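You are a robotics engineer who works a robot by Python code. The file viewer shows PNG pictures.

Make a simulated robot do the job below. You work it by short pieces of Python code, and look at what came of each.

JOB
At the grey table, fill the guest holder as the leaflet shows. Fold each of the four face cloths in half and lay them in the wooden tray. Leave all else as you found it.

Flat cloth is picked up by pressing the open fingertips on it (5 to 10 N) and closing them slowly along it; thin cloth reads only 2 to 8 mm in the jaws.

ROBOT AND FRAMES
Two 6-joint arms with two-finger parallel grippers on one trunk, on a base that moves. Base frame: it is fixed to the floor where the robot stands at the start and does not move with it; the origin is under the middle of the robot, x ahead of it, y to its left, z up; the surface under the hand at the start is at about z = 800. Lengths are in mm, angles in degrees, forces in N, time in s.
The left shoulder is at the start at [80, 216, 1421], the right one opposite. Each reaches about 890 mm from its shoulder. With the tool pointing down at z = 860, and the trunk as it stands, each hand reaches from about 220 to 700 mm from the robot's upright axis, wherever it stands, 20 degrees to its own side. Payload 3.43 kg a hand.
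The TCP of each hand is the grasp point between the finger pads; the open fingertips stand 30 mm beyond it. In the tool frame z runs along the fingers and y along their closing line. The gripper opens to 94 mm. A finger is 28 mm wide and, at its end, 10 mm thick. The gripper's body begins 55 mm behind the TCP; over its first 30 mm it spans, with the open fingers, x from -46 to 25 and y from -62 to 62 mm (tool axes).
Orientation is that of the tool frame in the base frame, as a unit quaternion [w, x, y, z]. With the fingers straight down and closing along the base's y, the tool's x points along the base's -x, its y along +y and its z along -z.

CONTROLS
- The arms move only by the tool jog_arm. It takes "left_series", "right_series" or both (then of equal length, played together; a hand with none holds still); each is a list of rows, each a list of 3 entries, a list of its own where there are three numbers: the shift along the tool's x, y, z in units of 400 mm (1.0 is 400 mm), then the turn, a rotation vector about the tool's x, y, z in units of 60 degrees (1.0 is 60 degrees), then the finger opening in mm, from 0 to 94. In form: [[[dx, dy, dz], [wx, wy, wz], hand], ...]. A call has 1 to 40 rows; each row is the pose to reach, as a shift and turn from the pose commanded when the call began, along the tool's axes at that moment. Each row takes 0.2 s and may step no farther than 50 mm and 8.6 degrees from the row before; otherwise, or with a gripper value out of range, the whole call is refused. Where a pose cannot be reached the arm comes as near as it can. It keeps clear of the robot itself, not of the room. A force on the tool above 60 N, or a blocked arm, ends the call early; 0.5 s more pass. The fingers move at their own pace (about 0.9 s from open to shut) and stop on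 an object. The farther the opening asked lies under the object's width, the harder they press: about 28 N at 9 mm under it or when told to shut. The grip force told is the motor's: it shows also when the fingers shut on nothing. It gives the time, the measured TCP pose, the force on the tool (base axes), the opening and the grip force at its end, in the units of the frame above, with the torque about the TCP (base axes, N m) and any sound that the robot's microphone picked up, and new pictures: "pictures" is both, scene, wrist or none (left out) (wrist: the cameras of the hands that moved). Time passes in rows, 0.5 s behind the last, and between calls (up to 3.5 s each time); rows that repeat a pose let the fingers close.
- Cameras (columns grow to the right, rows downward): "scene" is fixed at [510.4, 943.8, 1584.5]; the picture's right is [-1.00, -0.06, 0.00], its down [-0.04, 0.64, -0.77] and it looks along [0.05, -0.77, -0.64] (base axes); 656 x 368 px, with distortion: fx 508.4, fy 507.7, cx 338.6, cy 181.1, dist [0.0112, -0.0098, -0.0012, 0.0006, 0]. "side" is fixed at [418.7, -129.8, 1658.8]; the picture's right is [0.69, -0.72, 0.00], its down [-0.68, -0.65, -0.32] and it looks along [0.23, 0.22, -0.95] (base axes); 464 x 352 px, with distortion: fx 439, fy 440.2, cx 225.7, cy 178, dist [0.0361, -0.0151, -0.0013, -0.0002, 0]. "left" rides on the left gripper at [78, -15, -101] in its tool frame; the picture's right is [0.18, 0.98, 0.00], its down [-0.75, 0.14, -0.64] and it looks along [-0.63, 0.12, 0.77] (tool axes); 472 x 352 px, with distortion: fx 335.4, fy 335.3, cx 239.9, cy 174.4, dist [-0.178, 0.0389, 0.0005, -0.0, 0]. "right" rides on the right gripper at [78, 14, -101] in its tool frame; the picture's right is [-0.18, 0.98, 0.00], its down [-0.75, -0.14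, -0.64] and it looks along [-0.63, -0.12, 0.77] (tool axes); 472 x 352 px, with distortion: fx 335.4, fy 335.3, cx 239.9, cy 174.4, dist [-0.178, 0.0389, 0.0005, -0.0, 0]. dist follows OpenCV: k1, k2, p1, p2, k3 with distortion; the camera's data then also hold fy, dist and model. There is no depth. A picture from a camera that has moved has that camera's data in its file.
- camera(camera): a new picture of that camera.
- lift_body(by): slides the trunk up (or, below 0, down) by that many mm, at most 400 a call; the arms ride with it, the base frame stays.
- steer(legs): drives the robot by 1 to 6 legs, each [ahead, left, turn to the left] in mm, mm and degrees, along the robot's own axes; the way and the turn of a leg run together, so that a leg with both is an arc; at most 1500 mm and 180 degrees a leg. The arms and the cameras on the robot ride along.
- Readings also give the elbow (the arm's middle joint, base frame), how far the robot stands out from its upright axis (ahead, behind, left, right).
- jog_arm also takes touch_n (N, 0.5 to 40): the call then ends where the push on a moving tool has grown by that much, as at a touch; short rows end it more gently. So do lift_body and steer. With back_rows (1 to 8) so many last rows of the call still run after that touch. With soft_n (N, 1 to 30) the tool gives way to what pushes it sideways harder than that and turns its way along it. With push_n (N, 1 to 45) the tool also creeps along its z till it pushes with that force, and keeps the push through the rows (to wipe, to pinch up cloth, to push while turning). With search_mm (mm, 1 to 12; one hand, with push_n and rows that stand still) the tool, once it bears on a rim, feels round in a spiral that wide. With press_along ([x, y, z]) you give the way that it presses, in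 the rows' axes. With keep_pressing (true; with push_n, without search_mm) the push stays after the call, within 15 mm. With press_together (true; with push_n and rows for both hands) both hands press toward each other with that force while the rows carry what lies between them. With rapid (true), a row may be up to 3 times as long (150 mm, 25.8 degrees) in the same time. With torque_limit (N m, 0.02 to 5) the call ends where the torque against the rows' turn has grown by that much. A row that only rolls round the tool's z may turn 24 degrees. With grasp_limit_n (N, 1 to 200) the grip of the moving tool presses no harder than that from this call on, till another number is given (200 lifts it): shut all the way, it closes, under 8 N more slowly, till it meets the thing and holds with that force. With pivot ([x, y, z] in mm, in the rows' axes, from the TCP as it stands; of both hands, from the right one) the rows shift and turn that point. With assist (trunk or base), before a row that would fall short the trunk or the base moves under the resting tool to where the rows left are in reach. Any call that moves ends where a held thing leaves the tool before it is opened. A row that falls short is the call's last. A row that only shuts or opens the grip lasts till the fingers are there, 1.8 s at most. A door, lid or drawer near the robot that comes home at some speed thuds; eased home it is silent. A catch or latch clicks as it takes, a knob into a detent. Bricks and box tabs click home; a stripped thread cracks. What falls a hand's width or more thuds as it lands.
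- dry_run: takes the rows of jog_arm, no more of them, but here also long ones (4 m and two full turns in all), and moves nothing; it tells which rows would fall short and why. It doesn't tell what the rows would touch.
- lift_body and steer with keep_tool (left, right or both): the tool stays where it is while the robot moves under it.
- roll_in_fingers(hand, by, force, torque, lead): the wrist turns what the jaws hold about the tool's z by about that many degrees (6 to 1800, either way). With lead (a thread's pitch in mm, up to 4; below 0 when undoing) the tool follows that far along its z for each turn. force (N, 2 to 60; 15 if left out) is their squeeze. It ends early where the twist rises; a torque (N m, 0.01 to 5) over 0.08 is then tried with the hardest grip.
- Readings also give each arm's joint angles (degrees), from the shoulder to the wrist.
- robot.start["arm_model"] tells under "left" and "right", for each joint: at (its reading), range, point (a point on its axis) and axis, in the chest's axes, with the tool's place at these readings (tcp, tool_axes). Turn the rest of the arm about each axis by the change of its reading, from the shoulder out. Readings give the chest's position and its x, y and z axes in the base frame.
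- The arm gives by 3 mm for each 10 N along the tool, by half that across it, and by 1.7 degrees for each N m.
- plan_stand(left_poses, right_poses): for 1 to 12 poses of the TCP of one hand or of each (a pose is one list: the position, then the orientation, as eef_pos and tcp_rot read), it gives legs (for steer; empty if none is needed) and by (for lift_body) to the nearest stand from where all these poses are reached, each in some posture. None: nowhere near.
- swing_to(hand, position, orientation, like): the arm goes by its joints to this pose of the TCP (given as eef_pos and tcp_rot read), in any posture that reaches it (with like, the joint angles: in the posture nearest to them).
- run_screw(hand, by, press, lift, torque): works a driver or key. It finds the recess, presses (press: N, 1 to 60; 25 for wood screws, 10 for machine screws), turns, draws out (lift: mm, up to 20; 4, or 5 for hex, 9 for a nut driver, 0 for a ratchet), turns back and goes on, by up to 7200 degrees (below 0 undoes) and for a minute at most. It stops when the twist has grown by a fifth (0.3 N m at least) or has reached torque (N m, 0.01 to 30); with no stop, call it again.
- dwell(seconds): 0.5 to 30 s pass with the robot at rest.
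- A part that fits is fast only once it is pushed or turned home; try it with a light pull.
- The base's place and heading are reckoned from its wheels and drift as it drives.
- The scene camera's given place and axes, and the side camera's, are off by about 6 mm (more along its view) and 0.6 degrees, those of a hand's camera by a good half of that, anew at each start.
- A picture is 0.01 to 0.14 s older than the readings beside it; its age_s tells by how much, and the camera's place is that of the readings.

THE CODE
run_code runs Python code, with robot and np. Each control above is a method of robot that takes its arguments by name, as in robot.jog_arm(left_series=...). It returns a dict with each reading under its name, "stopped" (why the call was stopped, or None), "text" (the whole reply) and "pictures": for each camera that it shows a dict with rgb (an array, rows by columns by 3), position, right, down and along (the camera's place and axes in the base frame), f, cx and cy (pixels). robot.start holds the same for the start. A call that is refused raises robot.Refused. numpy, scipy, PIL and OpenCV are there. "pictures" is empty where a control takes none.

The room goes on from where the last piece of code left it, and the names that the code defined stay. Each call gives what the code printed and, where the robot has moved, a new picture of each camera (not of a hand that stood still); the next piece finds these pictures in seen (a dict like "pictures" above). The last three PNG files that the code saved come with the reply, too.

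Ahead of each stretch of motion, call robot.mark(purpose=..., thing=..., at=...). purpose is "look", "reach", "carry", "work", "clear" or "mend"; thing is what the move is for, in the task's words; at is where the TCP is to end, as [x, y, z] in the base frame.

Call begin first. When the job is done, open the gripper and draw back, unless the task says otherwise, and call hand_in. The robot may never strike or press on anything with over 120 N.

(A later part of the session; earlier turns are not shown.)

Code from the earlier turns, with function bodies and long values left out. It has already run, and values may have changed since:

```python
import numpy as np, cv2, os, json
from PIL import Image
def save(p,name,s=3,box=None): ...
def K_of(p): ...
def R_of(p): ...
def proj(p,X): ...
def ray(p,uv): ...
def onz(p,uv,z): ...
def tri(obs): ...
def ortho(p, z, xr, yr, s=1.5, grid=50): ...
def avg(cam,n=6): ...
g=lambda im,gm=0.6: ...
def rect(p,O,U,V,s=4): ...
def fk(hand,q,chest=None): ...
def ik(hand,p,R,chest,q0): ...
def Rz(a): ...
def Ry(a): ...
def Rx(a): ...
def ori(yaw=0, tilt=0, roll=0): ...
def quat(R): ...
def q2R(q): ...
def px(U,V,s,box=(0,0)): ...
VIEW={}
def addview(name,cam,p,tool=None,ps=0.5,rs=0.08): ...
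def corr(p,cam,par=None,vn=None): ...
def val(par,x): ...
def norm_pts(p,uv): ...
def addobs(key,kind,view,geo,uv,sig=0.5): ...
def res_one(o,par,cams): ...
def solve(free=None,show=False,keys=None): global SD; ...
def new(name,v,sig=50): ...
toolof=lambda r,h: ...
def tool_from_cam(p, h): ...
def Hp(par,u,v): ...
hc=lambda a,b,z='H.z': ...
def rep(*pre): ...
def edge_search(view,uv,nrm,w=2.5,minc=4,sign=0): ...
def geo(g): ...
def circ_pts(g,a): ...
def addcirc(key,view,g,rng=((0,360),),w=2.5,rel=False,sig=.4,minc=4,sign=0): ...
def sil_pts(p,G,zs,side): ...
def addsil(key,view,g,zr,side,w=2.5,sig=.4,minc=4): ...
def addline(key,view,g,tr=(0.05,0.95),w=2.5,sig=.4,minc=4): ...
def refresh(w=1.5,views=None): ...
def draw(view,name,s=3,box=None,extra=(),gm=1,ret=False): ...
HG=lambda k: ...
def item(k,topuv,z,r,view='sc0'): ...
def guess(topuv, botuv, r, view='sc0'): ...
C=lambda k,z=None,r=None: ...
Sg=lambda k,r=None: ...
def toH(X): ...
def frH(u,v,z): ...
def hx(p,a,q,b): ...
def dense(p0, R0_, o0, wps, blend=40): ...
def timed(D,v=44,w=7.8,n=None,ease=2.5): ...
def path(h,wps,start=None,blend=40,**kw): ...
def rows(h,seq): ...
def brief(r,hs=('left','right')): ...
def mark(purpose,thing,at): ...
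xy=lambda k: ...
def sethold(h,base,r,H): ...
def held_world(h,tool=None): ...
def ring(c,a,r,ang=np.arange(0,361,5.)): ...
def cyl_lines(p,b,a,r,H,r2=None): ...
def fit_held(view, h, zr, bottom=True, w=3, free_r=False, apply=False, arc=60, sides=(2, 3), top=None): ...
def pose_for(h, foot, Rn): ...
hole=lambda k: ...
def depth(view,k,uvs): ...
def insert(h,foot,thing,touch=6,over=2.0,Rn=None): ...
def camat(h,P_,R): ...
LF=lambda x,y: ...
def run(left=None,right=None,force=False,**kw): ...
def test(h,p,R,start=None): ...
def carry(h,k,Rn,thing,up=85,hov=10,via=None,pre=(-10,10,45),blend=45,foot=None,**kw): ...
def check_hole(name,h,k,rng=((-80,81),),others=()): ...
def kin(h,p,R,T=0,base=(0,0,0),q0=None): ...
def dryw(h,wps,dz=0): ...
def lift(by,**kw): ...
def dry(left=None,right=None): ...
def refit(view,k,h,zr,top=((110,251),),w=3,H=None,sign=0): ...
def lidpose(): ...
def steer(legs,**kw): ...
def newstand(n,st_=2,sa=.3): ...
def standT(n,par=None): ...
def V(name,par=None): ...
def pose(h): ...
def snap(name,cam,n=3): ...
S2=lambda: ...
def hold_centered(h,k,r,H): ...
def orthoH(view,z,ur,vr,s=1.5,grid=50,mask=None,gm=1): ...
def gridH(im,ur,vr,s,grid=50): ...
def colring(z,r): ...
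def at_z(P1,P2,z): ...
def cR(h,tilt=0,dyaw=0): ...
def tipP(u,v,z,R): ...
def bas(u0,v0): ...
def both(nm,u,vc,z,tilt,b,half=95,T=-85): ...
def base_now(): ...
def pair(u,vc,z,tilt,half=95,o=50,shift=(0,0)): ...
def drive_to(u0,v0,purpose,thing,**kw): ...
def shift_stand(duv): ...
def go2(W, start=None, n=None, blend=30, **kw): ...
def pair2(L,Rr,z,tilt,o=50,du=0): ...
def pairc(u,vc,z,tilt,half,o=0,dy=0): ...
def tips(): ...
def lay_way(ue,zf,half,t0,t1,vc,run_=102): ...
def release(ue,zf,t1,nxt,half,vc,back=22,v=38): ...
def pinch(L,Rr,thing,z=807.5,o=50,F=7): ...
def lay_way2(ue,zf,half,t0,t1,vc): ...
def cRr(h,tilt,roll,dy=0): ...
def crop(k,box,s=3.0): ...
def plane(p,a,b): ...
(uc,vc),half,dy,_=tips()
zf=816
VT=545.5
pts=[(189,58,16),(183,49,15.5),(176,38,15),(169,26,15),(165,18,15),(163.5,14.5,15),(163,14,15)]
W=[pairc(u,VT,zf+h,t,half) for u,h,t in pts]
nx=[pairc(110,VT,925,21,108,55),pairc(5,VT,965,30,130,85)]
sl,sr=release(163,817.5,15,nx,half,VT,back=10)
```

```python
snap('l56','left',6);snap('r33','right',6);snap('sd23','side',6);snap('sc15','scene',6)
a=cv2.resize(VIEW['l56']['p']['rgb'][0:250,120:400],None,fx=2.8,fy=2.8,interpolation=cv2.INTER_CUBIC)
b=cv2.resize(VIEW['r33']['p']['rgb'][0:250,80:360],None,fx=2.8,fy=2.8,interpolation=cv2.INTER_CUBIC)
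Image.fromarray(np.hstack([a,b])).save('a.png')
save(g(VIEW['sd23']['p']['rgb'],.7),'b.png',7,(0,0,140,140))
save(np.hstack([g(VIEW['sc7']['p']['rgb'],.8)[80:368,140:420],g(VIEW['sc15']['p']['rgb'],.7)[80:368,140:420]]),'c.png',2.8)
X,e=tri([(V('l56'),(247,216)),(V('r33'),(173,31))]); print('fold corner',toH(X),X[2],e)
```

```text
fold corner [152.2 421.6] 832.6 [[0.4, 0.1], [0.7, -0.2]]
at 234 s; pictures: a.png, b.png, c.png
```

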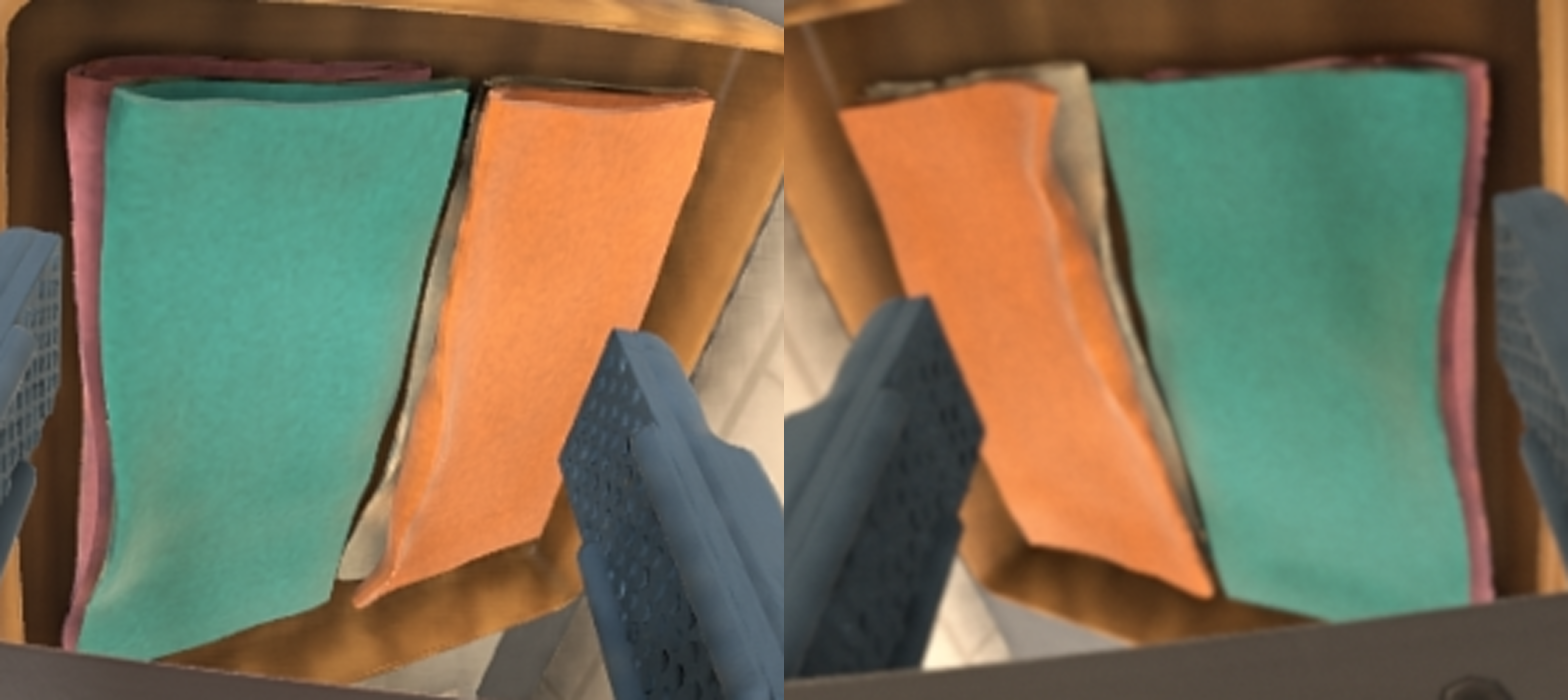

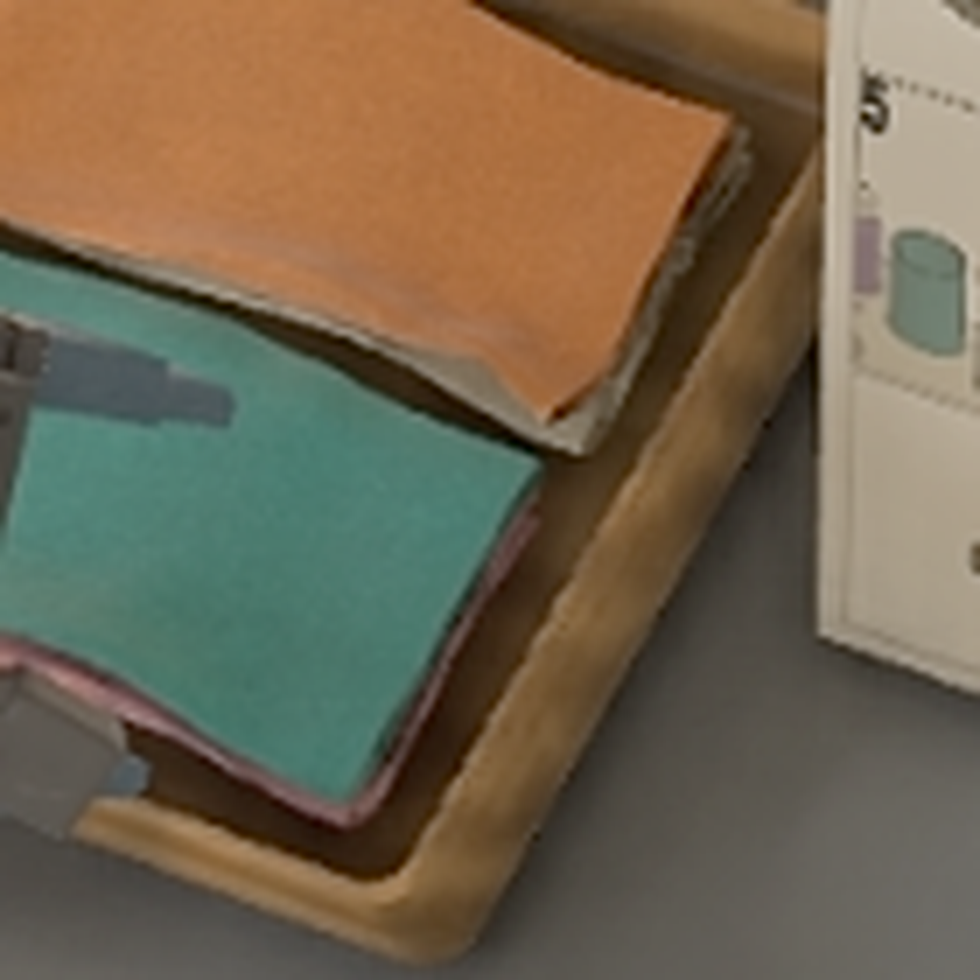

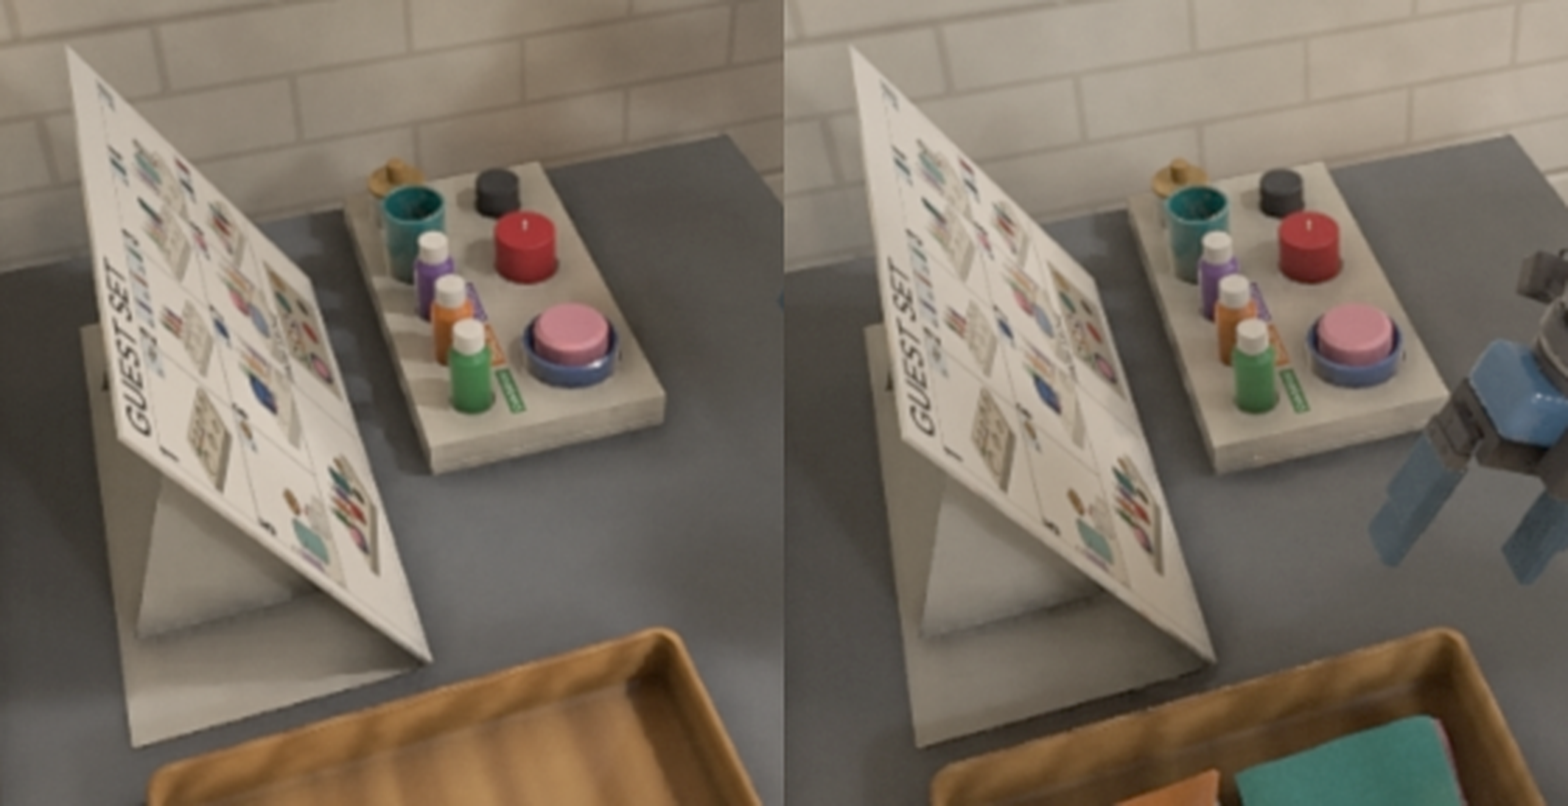

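Request:
hand_in()

```text
Handed in.
```

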